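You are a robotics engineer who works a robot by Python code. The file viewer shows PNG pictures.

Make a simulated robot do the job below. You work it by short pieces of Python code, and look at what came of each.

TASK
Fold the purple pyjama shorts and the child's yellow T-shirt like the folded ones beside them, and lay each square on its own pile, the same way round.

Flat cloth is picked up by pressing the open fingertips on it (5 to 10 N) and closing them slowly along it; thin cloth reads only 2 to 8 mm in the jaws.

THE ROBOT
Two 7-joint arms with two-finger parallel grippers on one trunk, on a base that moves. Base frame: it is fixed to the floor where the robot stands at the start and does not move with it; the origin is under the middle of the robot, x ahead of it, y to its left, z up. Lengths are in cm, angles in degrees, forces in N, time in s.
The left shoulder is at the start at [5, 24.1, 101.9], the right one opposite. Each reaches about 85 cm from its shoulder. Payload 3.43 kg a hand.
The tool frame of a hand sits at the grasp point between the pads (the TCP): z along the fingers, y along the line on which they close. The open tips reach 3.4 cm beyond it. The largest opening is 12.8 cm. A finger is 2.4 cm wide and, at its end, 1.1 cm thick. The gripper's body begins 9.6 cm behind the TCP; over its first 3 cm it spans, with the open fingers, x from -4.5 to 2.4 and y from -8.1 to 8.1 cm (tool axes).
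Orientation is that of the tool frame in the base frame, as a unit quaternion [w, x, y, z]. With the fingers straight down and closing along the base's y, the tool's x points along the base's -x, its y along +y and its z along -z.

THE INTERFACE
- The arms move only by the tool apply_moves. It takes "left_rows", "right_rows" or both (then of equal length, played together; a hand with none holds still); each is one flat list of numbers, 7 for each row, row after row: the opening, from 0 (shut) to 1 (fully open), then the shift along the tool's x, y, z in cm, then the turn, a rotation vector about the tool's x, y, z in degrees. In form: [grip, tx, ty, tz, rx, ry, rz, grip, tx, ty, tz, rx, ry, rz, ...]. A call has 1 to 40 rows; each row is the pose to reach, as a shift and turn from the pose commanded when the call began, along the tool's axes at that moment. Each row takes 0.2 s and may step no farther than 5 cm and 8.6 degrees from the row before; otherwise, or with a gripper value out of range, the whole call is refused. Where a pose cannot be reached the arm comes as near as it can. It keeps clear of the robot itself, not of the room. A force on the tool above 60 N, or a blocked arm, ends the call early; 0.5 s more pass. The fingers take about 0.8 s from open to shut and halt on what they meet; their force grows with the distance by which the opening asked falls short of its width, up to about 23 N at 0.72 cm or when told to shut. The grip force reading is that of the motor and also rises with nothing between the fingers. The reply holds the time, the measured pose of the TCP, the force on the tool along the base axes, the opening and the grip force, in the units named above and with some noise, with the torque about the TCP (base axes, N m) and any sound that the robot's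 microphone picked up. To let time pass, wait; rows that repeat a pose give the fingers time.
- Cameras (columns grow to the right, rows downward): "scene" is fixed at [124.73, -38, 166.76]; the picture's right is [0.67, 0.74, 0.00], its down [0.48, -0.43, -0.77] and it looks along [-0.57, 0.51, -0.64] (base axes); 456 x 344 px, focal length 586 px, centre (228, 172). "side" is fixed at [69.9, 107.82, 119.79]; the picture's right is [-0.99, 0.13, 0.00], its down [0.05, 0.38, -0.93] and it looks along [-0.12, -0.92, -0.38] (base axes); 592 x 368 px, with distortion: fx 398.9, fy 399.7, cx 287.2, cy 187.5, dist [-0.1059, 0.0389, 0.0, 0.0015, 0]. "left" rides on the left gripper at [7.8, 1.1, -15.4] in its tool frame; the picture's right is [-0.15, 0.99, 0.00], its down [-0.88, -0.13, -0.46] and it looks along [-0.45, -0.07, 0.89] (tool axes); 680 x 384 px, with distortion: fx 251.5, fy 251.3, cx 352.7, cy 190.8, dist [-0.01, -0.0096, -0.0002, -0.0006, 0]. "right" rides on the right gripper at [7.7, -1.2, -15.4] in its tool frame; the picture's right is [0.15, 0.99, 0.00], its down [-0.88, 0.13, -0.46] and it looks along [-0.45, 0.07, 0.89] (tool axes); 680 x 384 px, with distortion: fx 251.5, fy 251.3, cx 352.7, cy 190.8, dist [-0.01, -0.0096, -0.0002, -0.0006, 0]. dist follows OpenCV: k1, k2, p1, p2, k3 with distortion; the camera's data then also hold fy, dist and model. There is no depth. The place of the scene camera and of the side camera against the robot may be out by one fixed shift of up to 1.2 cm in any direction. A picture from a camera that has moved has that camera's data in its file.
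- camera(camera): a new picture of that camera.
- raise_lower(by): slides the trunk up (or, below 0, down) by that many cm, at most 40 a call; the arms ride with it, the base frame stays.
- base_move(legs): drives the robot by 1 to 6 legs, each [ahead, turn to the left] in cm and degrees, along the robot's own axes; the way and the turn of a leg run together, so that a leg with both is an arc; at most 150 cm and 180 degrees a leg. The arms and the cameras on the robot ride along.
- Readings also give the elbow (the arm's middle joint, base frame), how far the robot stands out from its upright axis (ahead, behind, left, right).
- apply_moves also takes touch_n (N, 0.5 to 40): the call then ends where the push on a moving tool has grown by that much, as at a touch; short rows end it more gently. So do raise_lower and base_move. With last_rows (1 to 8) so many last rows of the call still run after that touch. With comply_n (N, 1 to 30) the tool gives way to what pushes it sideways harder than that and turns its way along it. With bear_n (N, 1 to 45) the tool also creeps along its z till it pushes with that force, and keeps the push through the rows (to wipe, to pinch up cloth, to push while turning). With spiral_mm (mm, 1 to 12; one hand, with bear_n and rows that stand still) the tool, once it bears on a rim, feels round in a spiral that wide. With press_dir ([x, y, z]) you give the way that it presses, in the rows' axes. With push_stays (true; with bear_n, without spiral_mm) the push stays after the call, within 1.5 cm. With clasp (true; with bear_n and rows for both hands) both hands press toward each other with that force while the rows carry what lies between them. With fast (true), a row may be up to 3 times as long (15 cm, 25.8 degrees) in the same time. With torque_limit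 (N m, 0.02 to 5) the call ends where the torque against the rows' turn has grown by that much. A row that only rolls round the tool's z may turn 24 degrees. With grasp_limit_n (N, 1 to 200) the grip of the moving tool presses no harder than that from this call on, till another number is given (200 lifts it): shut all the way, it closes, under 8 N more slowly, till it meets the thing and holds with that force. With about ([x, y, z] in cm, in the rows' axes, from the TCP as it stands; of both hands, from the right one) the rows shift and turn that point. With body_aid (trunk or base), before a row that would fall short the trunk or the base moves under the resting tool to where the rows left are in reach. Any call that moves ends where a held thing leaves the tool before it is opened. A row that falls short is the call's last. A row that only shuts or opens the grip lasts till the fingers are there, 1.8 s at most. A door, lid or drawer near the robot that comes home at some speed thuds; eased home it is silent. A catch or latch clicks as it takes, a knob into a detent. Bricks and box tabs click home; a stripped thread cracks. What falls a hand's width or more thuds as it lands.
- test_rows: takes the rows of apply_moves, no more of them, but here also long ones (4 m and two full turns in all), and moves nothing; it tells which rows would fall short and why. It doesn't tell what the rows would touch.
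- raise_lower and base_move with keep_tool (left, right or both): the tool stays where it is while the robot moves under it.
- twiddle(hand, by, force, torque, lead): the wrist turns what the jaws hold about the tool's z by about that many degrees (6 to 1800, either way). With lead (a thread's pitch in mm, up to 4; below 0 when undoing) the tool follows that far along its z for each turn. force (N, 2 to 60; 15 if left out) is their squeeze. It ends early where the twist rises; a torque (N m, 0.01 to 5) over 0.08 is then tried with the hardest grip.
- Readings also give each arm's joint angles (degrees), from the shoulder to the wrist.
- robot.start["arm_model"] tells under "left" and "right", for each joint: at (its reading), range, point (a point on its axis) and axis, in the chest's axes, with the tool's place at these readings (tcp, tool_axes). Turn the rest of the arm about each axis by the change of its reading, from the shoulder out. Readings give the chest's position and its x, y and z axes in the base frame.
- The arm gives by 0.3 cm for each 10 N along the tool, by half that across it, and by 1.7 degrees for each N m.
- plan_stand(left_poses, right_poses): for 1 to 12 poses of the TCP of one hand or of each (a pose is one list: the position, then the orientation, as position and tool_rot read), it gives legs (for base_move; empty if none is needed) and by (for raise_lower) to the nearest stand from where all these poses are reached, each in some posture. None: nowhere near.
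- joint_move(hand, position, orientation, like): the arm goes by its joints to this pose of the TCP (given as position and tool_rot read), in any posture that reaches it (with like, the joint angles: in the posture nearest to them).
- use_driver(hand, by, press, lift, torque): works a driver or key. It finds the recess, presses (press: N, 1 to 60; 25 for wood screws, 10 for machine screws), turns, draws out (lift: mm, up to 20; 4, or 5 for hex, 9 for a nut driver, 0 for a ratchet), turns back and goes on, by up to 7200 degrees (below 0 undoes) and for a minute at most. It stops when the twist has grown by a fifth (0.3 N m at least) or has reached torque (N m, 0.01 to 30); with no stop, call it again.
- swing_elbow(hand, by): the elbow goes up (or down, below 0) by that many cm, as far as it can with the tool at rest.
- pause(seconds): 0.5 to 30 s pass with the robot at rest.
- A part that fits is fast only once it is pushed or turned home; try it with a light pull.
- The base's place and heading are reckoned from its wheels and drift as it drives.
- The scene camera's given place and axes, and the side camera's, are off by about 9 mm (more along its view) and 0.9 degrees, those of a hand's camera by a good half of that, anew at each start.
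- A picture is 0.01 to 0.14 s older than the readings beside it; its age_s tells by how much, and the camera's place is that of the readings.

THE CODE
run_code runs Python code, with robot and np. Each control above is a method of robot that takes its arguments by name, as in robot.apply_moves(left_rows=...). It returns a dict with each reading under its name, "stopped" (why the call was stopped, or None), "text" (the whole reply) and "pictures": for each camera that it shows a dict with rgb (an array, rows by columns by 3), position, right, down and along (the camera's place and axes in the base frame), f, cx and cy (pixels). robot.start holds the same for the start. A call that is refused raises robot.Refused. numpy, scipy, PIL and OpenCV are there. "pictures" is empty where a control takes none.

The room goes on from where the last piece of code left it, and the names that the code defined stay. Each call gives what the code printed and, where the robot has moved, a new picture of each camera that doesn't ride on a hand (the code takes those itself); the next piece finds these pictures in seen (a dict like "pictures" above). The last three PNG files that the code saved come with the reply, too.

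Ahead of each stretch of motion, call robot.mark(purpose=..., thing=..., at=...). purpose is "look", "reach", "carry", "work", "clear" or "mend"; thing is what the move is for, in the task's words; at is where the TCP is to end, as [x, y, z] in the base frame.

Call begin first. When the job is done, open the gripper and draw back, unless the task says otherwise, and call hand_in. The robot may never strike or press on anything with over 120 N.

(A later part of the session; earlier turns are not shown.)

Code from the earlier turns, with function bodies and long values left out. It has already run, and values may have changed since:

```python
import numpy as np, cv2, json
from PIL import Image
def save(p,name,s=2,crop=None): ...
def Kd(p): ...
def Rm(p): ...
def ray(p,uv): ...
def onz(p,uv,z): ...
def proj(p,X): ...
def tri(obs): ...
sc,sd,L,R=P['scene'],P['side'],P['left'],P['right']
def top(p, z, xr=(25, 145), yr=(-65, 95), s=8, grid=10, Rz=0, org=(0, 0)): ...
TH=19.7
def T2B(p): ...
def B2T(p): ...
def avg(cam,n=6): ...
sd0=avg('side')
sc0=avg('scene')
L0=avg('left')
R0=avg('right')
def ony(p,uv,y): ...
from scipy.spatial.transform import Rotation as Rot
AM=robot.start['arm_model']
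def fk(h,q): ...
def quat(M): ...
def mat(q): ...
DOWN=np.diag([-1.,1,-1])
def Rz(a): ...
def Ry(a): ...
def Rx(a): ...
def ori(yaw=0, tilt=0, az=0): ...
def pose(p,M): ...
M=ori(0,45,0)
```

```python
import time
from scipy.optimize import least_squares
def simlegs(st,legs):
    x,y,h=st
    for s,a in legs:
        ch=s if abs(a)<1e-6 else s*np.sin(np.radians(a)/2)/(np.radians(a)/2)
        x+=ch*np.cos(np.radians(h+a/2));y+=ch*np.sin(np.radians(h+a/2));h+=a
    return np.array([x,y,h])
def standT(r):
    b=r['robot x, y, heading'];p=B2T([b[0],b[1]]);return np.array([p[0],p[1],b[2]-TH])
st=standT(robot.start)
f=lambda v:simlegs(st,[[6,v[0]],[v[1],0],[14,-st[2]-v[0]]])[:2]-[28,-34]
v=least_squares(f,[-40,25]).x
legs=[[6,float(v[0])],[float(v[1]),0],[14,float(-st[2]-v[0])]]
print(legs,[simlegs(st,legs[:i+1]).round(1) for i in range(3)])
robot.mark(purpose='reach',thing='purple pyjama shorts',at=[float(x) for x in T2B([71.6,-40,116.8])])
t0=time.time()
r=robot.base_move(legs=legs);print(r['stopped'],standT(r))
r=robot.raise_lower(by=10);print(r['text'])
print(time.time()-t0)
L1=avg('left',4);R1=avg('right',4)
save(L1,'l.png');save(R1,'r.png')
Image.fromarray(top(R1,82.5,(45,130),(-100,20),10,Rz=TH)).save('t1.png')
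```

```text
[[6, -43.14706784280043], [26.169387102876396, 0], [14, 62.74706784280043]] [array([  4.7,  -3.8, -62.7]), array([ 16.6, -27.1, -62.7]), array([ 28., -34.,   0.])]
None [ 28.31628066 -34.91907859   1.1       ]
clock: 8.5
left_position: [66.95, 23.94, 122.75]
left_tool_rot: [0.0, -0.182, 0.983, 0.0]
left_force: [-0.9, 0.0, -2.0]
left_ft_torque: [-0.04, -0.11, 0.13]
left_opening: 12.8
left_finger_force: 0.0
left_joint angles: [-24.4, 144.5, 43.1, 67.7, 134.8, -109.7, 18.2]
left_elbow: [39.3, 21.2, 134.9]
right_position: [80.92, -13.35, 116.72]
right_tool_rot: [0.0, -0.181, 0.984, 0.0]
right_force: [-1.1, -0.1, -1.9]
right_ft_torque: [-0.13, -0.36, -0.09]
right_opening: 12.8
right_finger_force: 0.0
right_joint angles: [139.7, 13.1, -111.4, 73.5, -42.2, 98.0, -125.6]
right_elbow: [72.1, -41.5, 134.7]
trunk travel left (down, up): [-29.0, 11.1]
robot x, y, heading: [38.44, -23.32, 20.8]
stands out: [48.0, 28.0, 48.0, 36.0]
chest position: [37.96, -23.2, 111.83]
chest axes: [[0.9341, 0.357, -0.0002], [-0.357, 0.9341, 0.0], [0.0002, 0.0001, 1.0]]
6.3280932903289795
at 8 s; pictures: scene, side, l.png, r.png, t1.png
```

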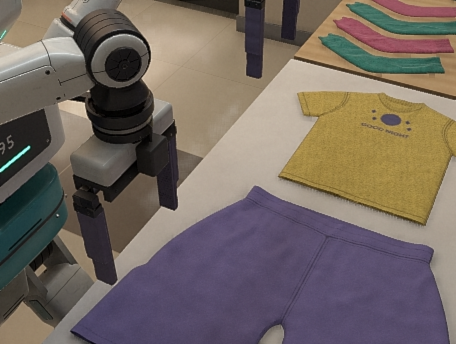

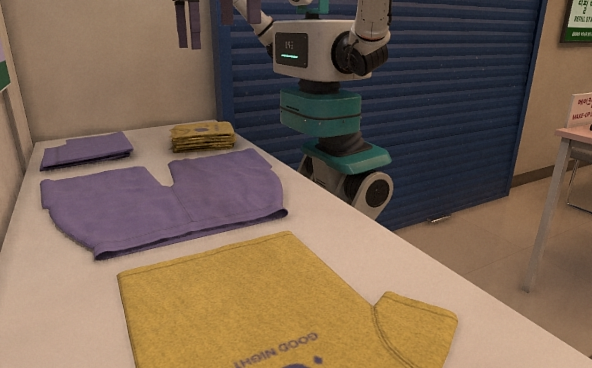

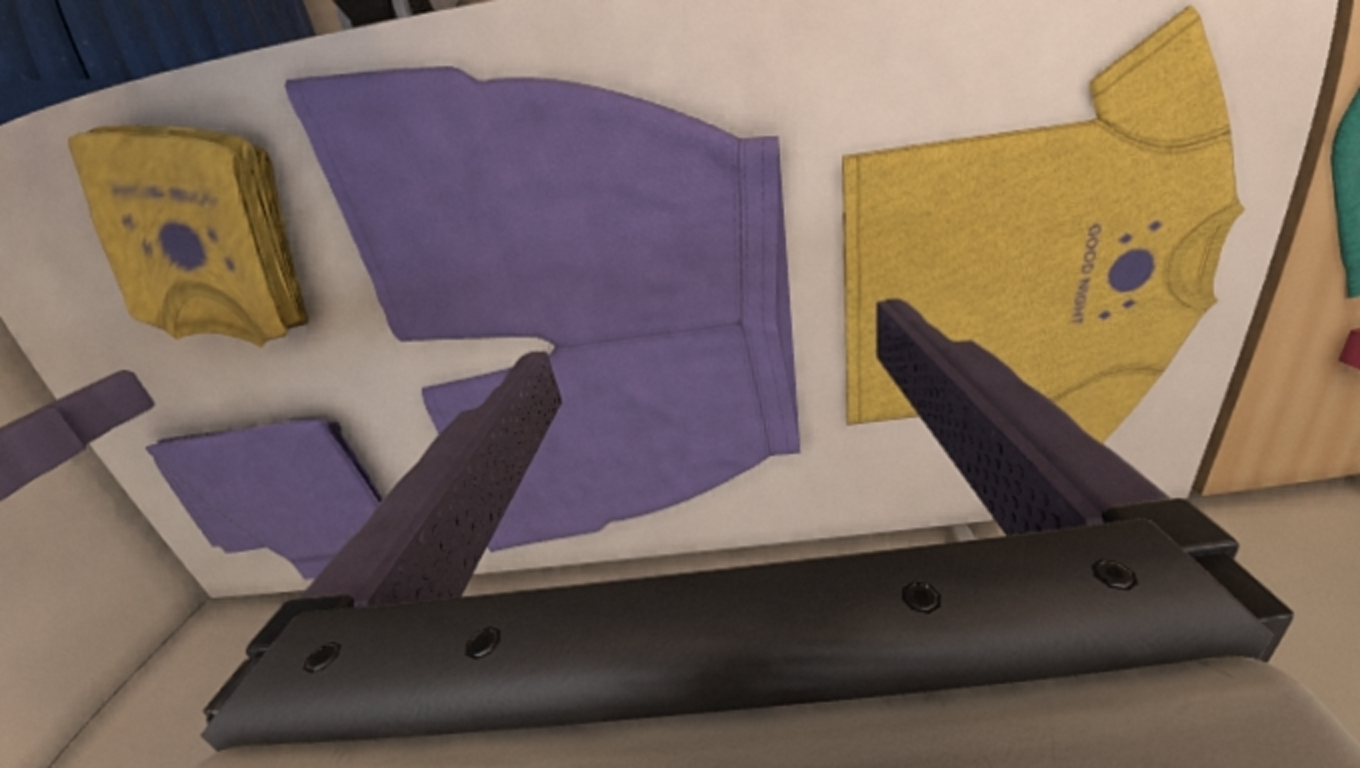

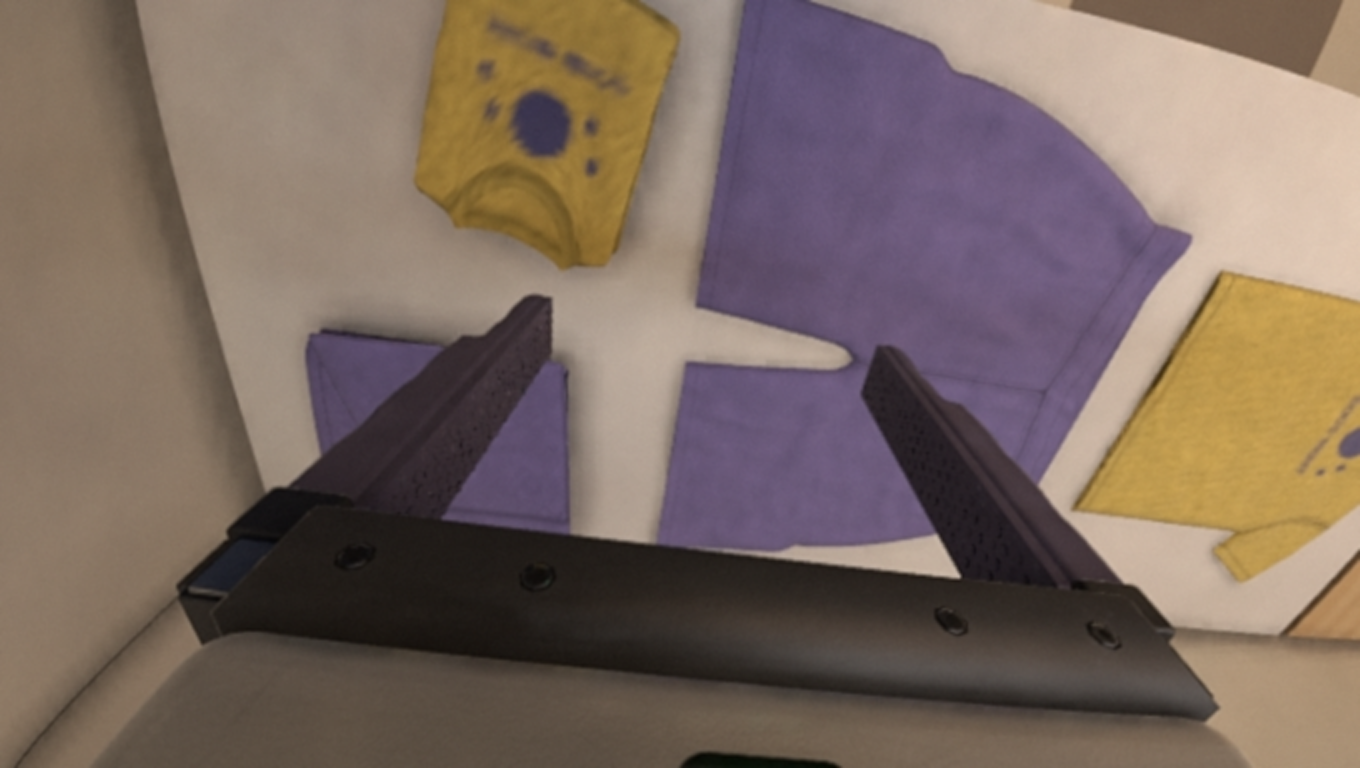

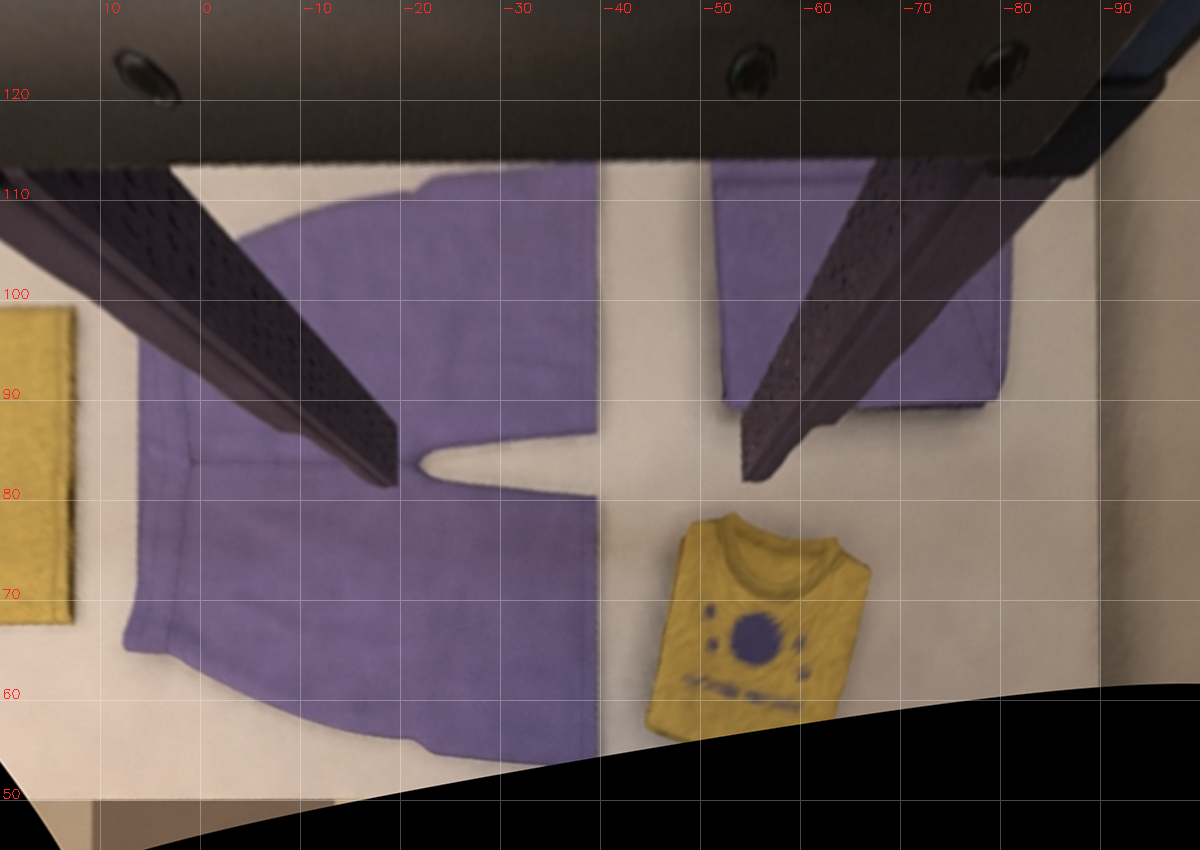

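```python
L1=avg('left',16);R1=avg('right',16)
def enh(im,g=1.0):
    a=im.astype(float);lo,hi=np.percentile(a,1),np.percentile(a,99);return np.clip((a-lo)/(hi-lo)*255,0,255).astype(np.uint8)
a=top(L1,83.5,(82,124),(-90,-44),16,Rz=TH,grid=5);b=top(R1,83.5,(82,124),(-90,-44),16,Rz=TH,grid=5)
Image.fromarray(np.hstack([enh(a),enh(b)])).save('t1.png')
save(enh(L1['rgb'][195:300,65:205]),'l.png',10)
save(enh(L1['rgb'][50:185,25:165]),'r.png',8)
```

```text
at 8 s; pictures: t1.png, l.png, r.png
```

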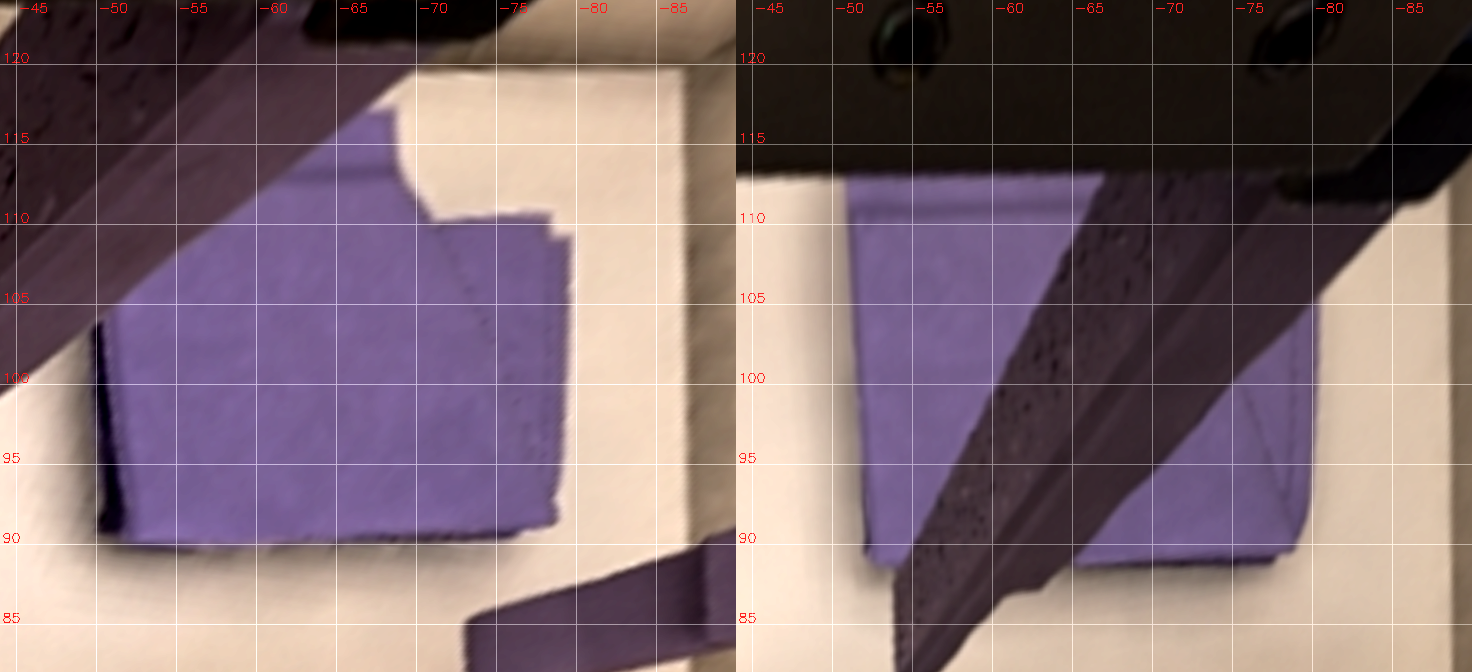

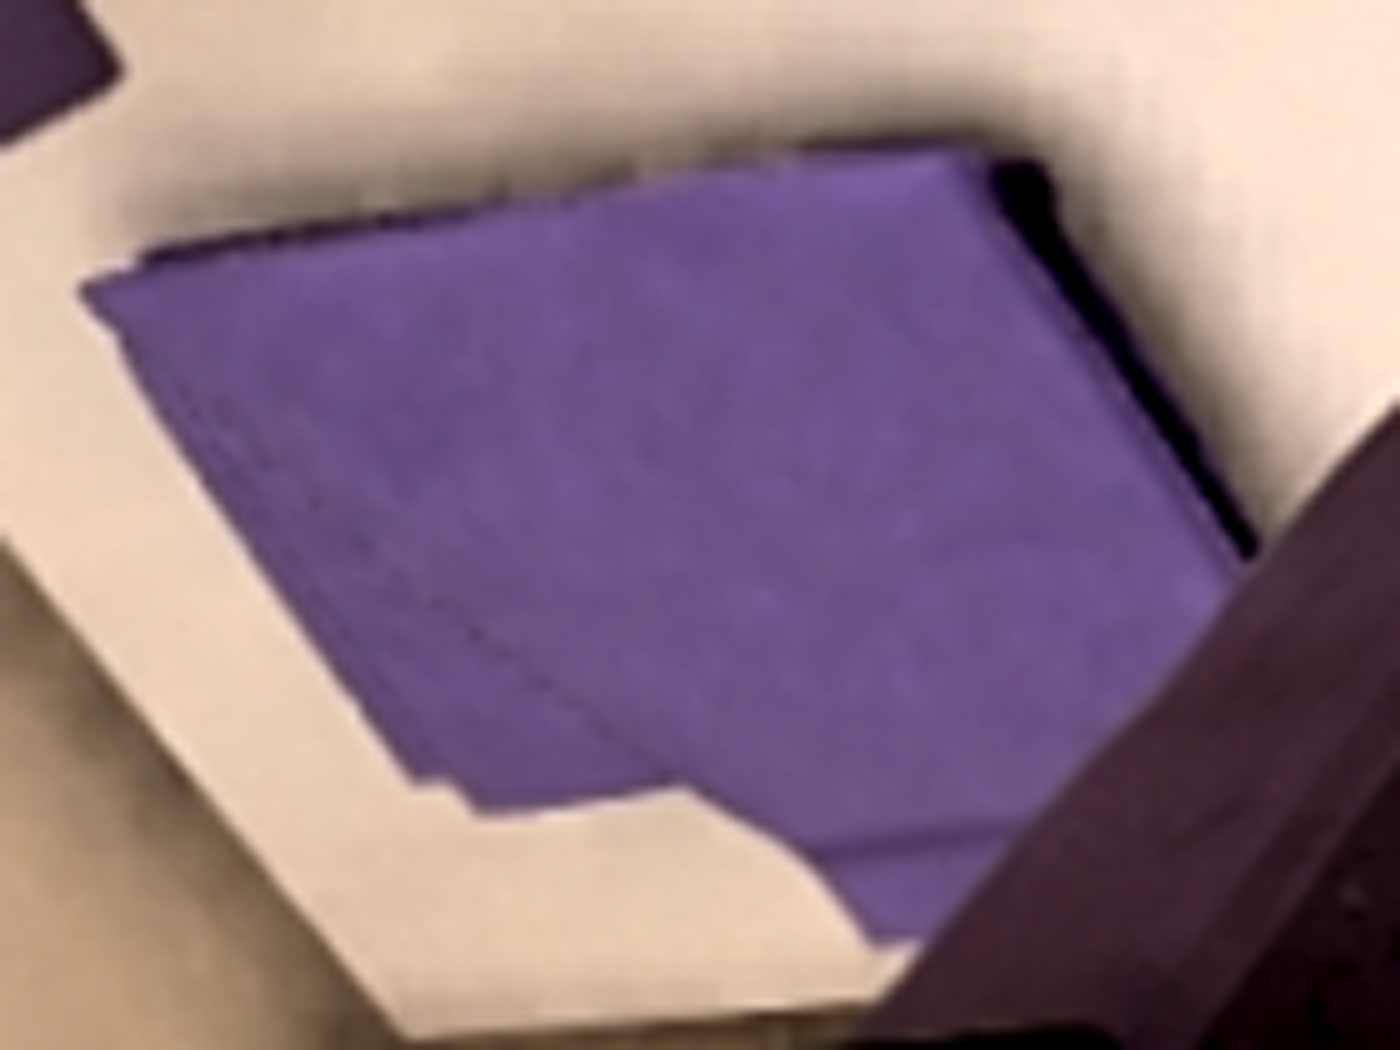

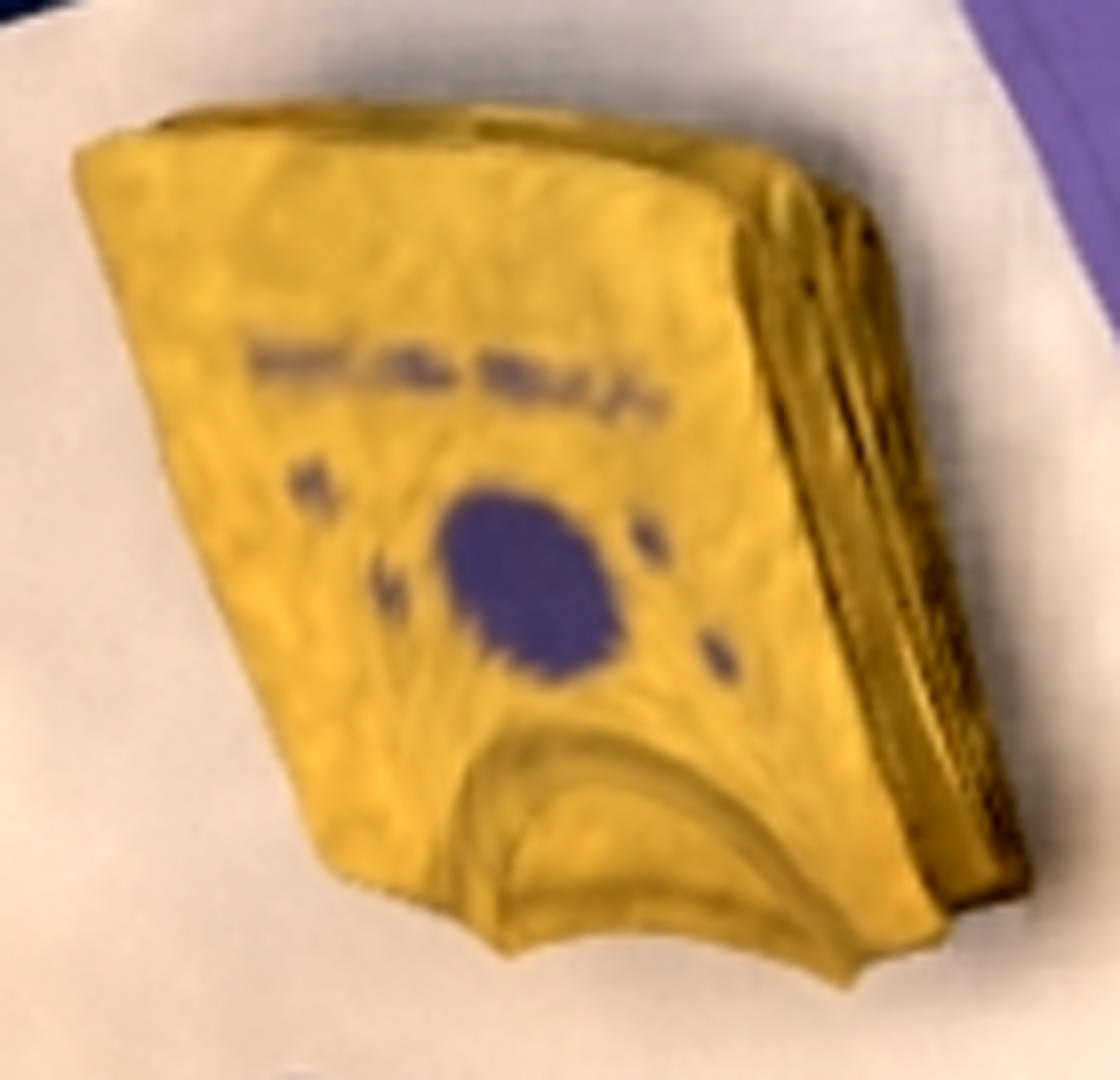

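```python
S0=robot.start;S1=r
def toolpts(S,h,pts):
    return np.array(S[h+'_position'])+np.array(pts)@mat(S[h+'_tool_rot']).T
tips=[[sx*1.2,sy*6.4,3.4] for sy in(-1,1) for sx in (1,-1)]
def overlay(p,X,s,crop,name=None):
    im=cv2.resize(p['rgb'][crop[1]:crop[3],crop[0]:crop[2]],None,fx=s,fy=s,interpolation=cv2.INTER_CUBIC)
    for uv in proj(p,X):
        cv2.circle(im,(int((uv[0]-crop[0]+.5)*s),int((uv[1]-crop[1]+.5)*s)),3,(0,255,0),-1)
    if name: Image.fromarray(im).save(name)
    return im
print(proj(L1,toolpts(S1,'left',tips)),proj(R1,toolpts(S1,'right',tips)))
a=overlay(L1,toolpts(S1,'left',tips),6,(240,135,480,215));b=overlay(R1,toolpts(S1,'right',tips),6,(240,135,480,215))
Image.fromarray(np.vstack([a,b])).save('t1.png')
sc1=avg('scene');sd1=avg('side')
tips8=tips+[[sx*1.2,sy*7.5,3.4] for sy in(-1,1) for sx in (1,-1)]
X1=np.vstack([toolpts(S1,h,tips8) for h in('left','right')]);X0=np.vstack([toolpts(S0,h,tips8) for h in('left','right')])
a=overlay(sc1,X1,4,(0,0,320,300));Image.fromarray(a).save('t2.png')
a=overlay(sd1,X1,6,(165,0,285,100));b=overlay(sd0,X0,6,(295,0,415,100));Image.fromarray(np.hstack([a,b])).save('t3.png')
```

```text
[[272.42998562 168.77416438]
 [280.66598176 194.8121853 ]
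 [433.04987667 145.9852387 ]
 [433.18429035 174.2773055 ]] [[274.13995739 147.28046793]
 [273.98831407 175.52018476]
 [434.63612627 169.60953689]
 [426.40515394 195.57146663]]
at 8 s; pictures: t1.png, t2.png, t3.png
```

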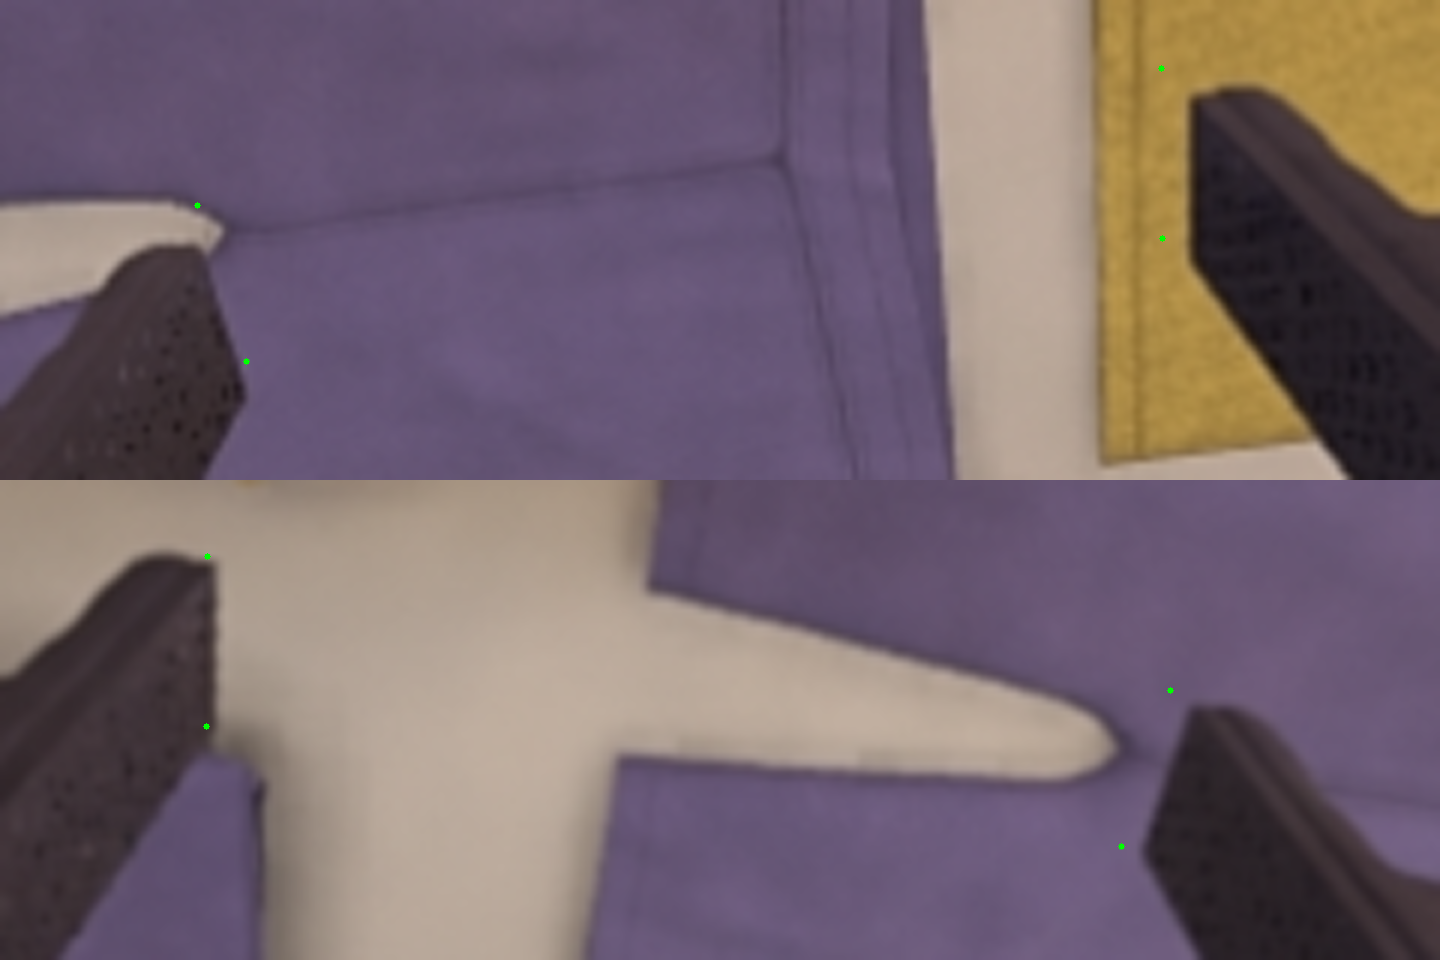

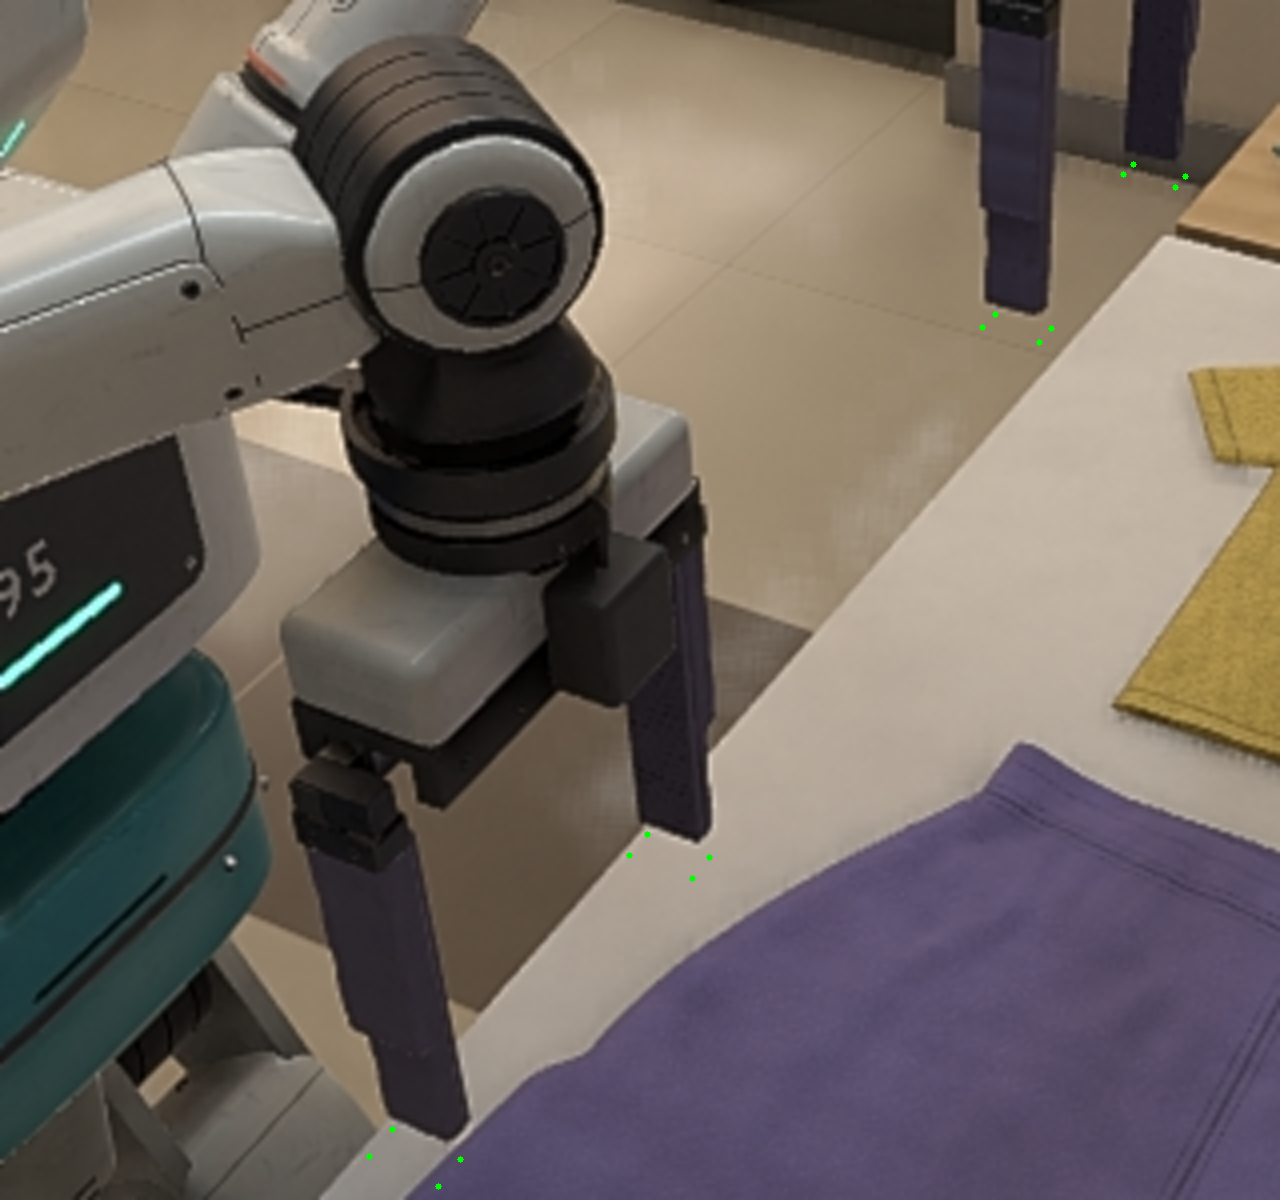

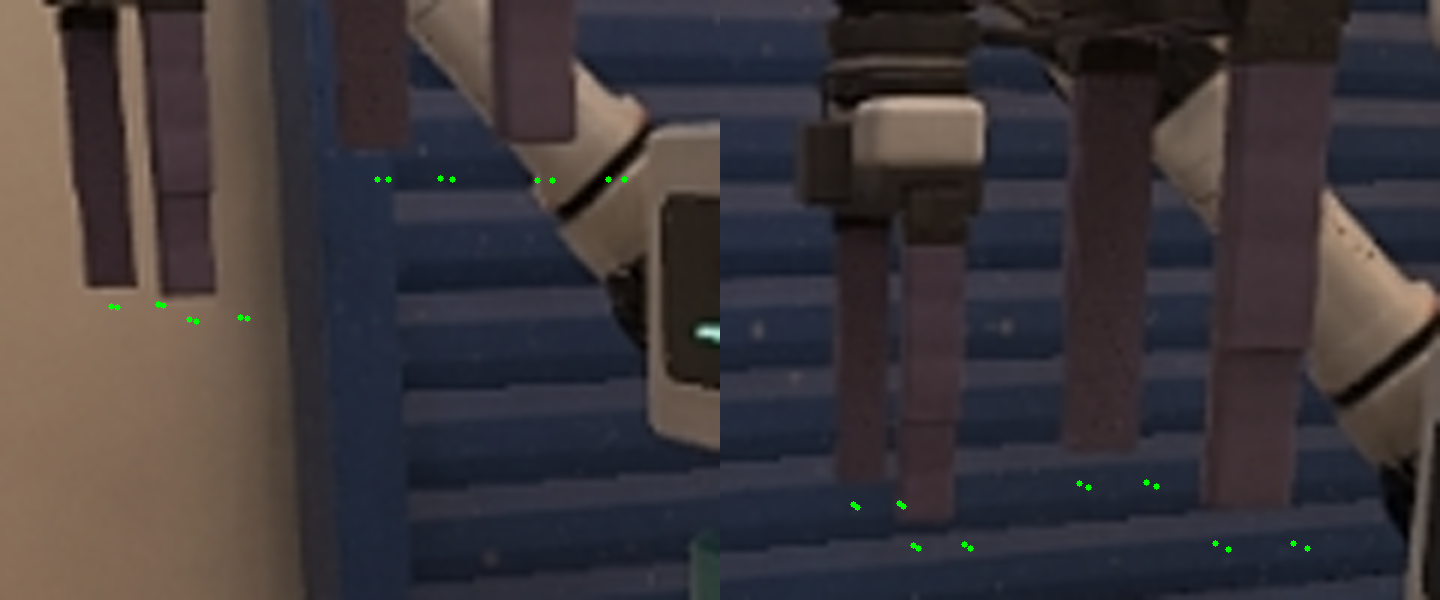

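```python
def px(x,y,s,c=(0,0)): return (x/s+c[0]-.5,y/s+c[1]-.5)
def corr(p,d):
    q=dict(p);Rr=Rm(p);U,_,Vt=np.linalg.svd(Rr);Rr=U@Vt
    q['position']=np.array(p['position'],float)+Rr.T@d[:3]
    R2=Rot.from_rotvec(np.radians(d[3:6])).as_matrix()@Rr
    q['right'],q['down'],q['along']=R2;return q
def drift(X,d,c):  # true -> odometry frame
    X=np.array(X,float);return (X-c)@Rz(d[2]).T+c+[d[0],d[1],0]
def undrift(X,d,c):
    X=np.array(X,float);return (X-c-[d[0],d[1],0])@Rz(d[2])+c
c1=np.array([38.4,-23.3,0])
F={ 'hemN':dict(L0=px(764,370,2),R0=px(1103,454,2),L1=px(843,156,2),R1=px(1223,271,2),sc=px(835,528,3),sd=px(724,577,2.5)),
 'hemF':dict(L1=px(848,423,2),R1=px(1076,510,2),sc=px(1277,675,3),sd=px(292,687,2.5)),
 'slL':dict(L0=px(990,222,2),L1=px(1090,82,2),sc=px(911,346,3),sd=px(966,729,2.5)),
 'slU':dict(L0=px(1082,110,2),L1=px(1192,5,2),sc=px(892,278,3),sd=px(1145,793,2.5)),
 'print':dict(L0=px(1116,361,2),L1=px(1131,269,2),sc=px(1172,358,3)),
 'crotch':dict(L1=px(226,230,6,(240,135)),R1=px(1120,745-480,6,(240,135)),sc=px(842,970,3),sd=px(420,466,2.5)),
 'wseam':dict(L0=px(730,524,2),L1=px(782,158,6,(240,135)),R1=px(1045,390,2),sc=px(981,710,3),sd=px(481,553,2.5)),
 'legN':dict(L0=px(286,470,2),R0=px(544,420,2),L1=px(286,81,2),sc=px(211,993,3)),
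 'legNi':dict(L1=px(398,339,2),R1=px(648,588-480,6,(240,135))),
 'legFi':dict(L1=px(422,388,2),R1=px(618,757-480,6,(240,135))),
 'tabFR':dict(L1=px(408,1037,10,(65,195)),sd=px(50,218,8,(30,115))),
 'tabNR':dict(L0=px(46,584,2),R0=px(84,466,2),sd=px(1483,38,8,(30,115))),
 'pileT':dict(L0=px(555,522,8,(60,240)),L1=px(532,583,8,(25,50)),R1=px(541,124,2),sd=px(1372,118,8,(30,115))),
 'pileS1':dict(L1=px(80,290,10,(65,195)),R1=px(309,336,2),sd=px(735,131,8,(30,115))),
 'pileS2':dict(L1=px(878,947,10,(65,195)),sd=px(120,269,8,(30,115))),
}
hf={'left':[([1.1,-6.4,3.4],px(205,250,6,(240,135))),([-1.1,-6.4,3.4],px(246,398,6,(240,135))),([1.1,6.4,3.4],px(1192,98,6,(240,135))),([-1.1,6.4,3.4],px(1192,262,6,(240,135)))],
 'right':[([1.1,-6.4,3.4],px(215,83,6,(240,135))),([-1.1,-6.4,3.4],px(214,255,6,(240,135))),([1.1,6.4,3.4],px(1191,230,6,(240,135))),([-1.1,6.4,3.4],px(1145,375,6,(240,135)))]}
ff=[('sc',1,'right',-7.4,px(422,1130,4)),('sc',1,'right',6.4,px(671,833,4)),('sc',1,'left',-7.4,px(1012,308,4)),('sc',1,'left',6.4,px(1151,157,4)),
('sd',1,'right',-6.4,px(111,287,6,(165,0))),('sd',1,'right',7.4,px(189,295,6,(165,0))),('sd',1,'left',-6.4,px(378,149,6,(165,0))),('sd',1,'left',7.4,px(543,141,6,(165,0))),
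('sd',0,'right',-6.4,px(141,481,6,(295,0))),('sd',0,'right',7.4,px(208,521,6,(295,0))),('sd',0,'left',-6.4,px(384,451,6,(295,0))),('sd',0,'left',7.4,px(534,508,6,(295,0))),
('sc',0,'right',6.4,px(262,391,3)),('sc',0,'left',-7.4,px(581,160,3)),('sc',0,'left',6.4,px(730,94,3))]
names=list(F)
raw=dict(L0=L0,R0=R0,L1=L1,R1=R1,sc=sc0,sd=sd0)
X0=np.array([tri([(raw[k],uv) for k,uv in F[n].items()])[0] for n in names])
def res(v):
    dl,dr,dc,ds,dd,dz=v[:6],v[6:12],v[12:18],v[18:24],v[24:27],v[27];Xs=v[28:].reshape(-1,3)
    C=dict(L0=corr(L0,dl),L1=corr(L1,dl),R0=corr(R0,dr),R1=corr(R1,dr),sc=corr(sc0,dc),sd=corr(sd0,ds))
    o=[]
    for n,X in zip(names,Xs):
        for k,uv in F[n].items():
            o+=list((proj(C[k],drift(X,dd,c1) if k in('L1','R1') else X)[0]-uv)/0.7)
    for h,k in(('left','L1'),('right','R1')):
        for t,uv in hf[h]: o+=list((proj(C[k],toolpts(S1,h,[np.add(t,[0,0,dz])]))[0]-uv)/1.2)
    for k,i,h,y,uv in ff:
        X=toolpts((S0,S1)[i],h,[[0,y,3.4+dz]])
        if i: X=undrift(X,dd,c1)
        o+=list((proj(C[k],X)[0]-uv)/0.8)
    o+=list(dl/[.35,.35,.35,.35,.35,.35])+list(dr/[.35,.35,.35,.35,.35,.35])+list(dc/[.9,.9,1.2,.6,.6,.6])+list(ds/[.9,.9,1.2,.6,.6,.6])+list(dd/[1,1,1])+[dz/.2]
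    return np.array(o)
sol=least_squares(res,np.r_[np.zeros(28),X0.ravel()],loss='soft_l1')
v=sol.x;np.set_printoptions(precision=2,suppress=True,linewidth=150)
CAL=dict(left=v[:6],right=v[6:12],scene=v[12:18],side=v[18:24]);DR=v[24:27]
print(CAL,DR,v[27],np.sqrt(np.mean(sol.fun**2)),np.abs(sol.fun).max())
for n,X in zip(names,v[28:].reshape(-1,3)): print(n,B2T(drift(X,DR,c1)))
```

```text
{'left': array([-0.17, -0.33,  0.2 , -0.1 ,  0.27, -0.46]), 'right': array([-0.2 , -0.18,  0.09,  0.32, -0.05,  0.15]), 'scene': array([-0.34, -0.35, -1.62,  0.84, -0.29, -0.45]), 'side': array([ 0.34,  0.39,  1.39,  0.13, -0.3 , -0.35])} [ 0.22 -0.66  0.65] -0.17060634717281042 0.6474446657652689 2.5937986904950527
hemN [67.67 14.54 80.54]
hemF [100.83  14.95  80.52]
slL [63.69 39.15 80.73]
slU [58.15 48.52 80.44]
print [83.84 47.56 80.82]
crotch [ 84.47 -21.07  80.49]
wseam [84.3   1.99 80.9 ]
legN [ 52.99 -39.89  80.83]
legNi [ 80.89 -39.65  80.97]
legFi [ 87.88 -39.69  80.44]
tabFR [121.49 -92.09  80.02]
tabNR [ 50.06 -91.8   80.07]
pileT [ 66.06 -54.83  85.69]
pileS1 [ 90.43 -79.56  82.85]
pileS2 [116.5  -69.58  82.71]
at 8 s; pictures: none, as the robot has not moved
```

```python
def fix(p,cam):
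    q=corr(p,CAL[cam])
    if cam in('scene','side'):
        q['position']=drift(q['position'],DR,c1)
        for k in('right','down','along'): q[k]=Rz(DR[2])@q[k]
    return q
def cam(c,n=4): return fix(avg(c,n),c)
def tv(p,z,xr,yr,s=12,grid=5): return top(p,z,xr,yr,s,grid,Rz=TH)
L1c=fix(L1,'left');R1c=fix(R1,'right')
Image.fromarray(tv(L1c,80.6,(48,123),(-48,65),12)).save('t1.png')
Image.fromarray(tv(R1c,80.6,(48,123),(-95,18),12)).save('t2.png')
a=tv(L1c,85.7,(50,82),(-70,-38),20);b=tv(R1c,85.7,(50,82),(-70,-38),20)
c=tv(L1c,82.7,(88,120),(-83,-51),20);d=tv(R1c,82.7,(88,120),(-83,-51),20)
Image.fromarray(np.vstack([np.hstack([c,d]),np.hstack([a,b])])).save('t3.png')
```

```text
at 8 s; pictures: t1.png, t2.png, t3.png
```

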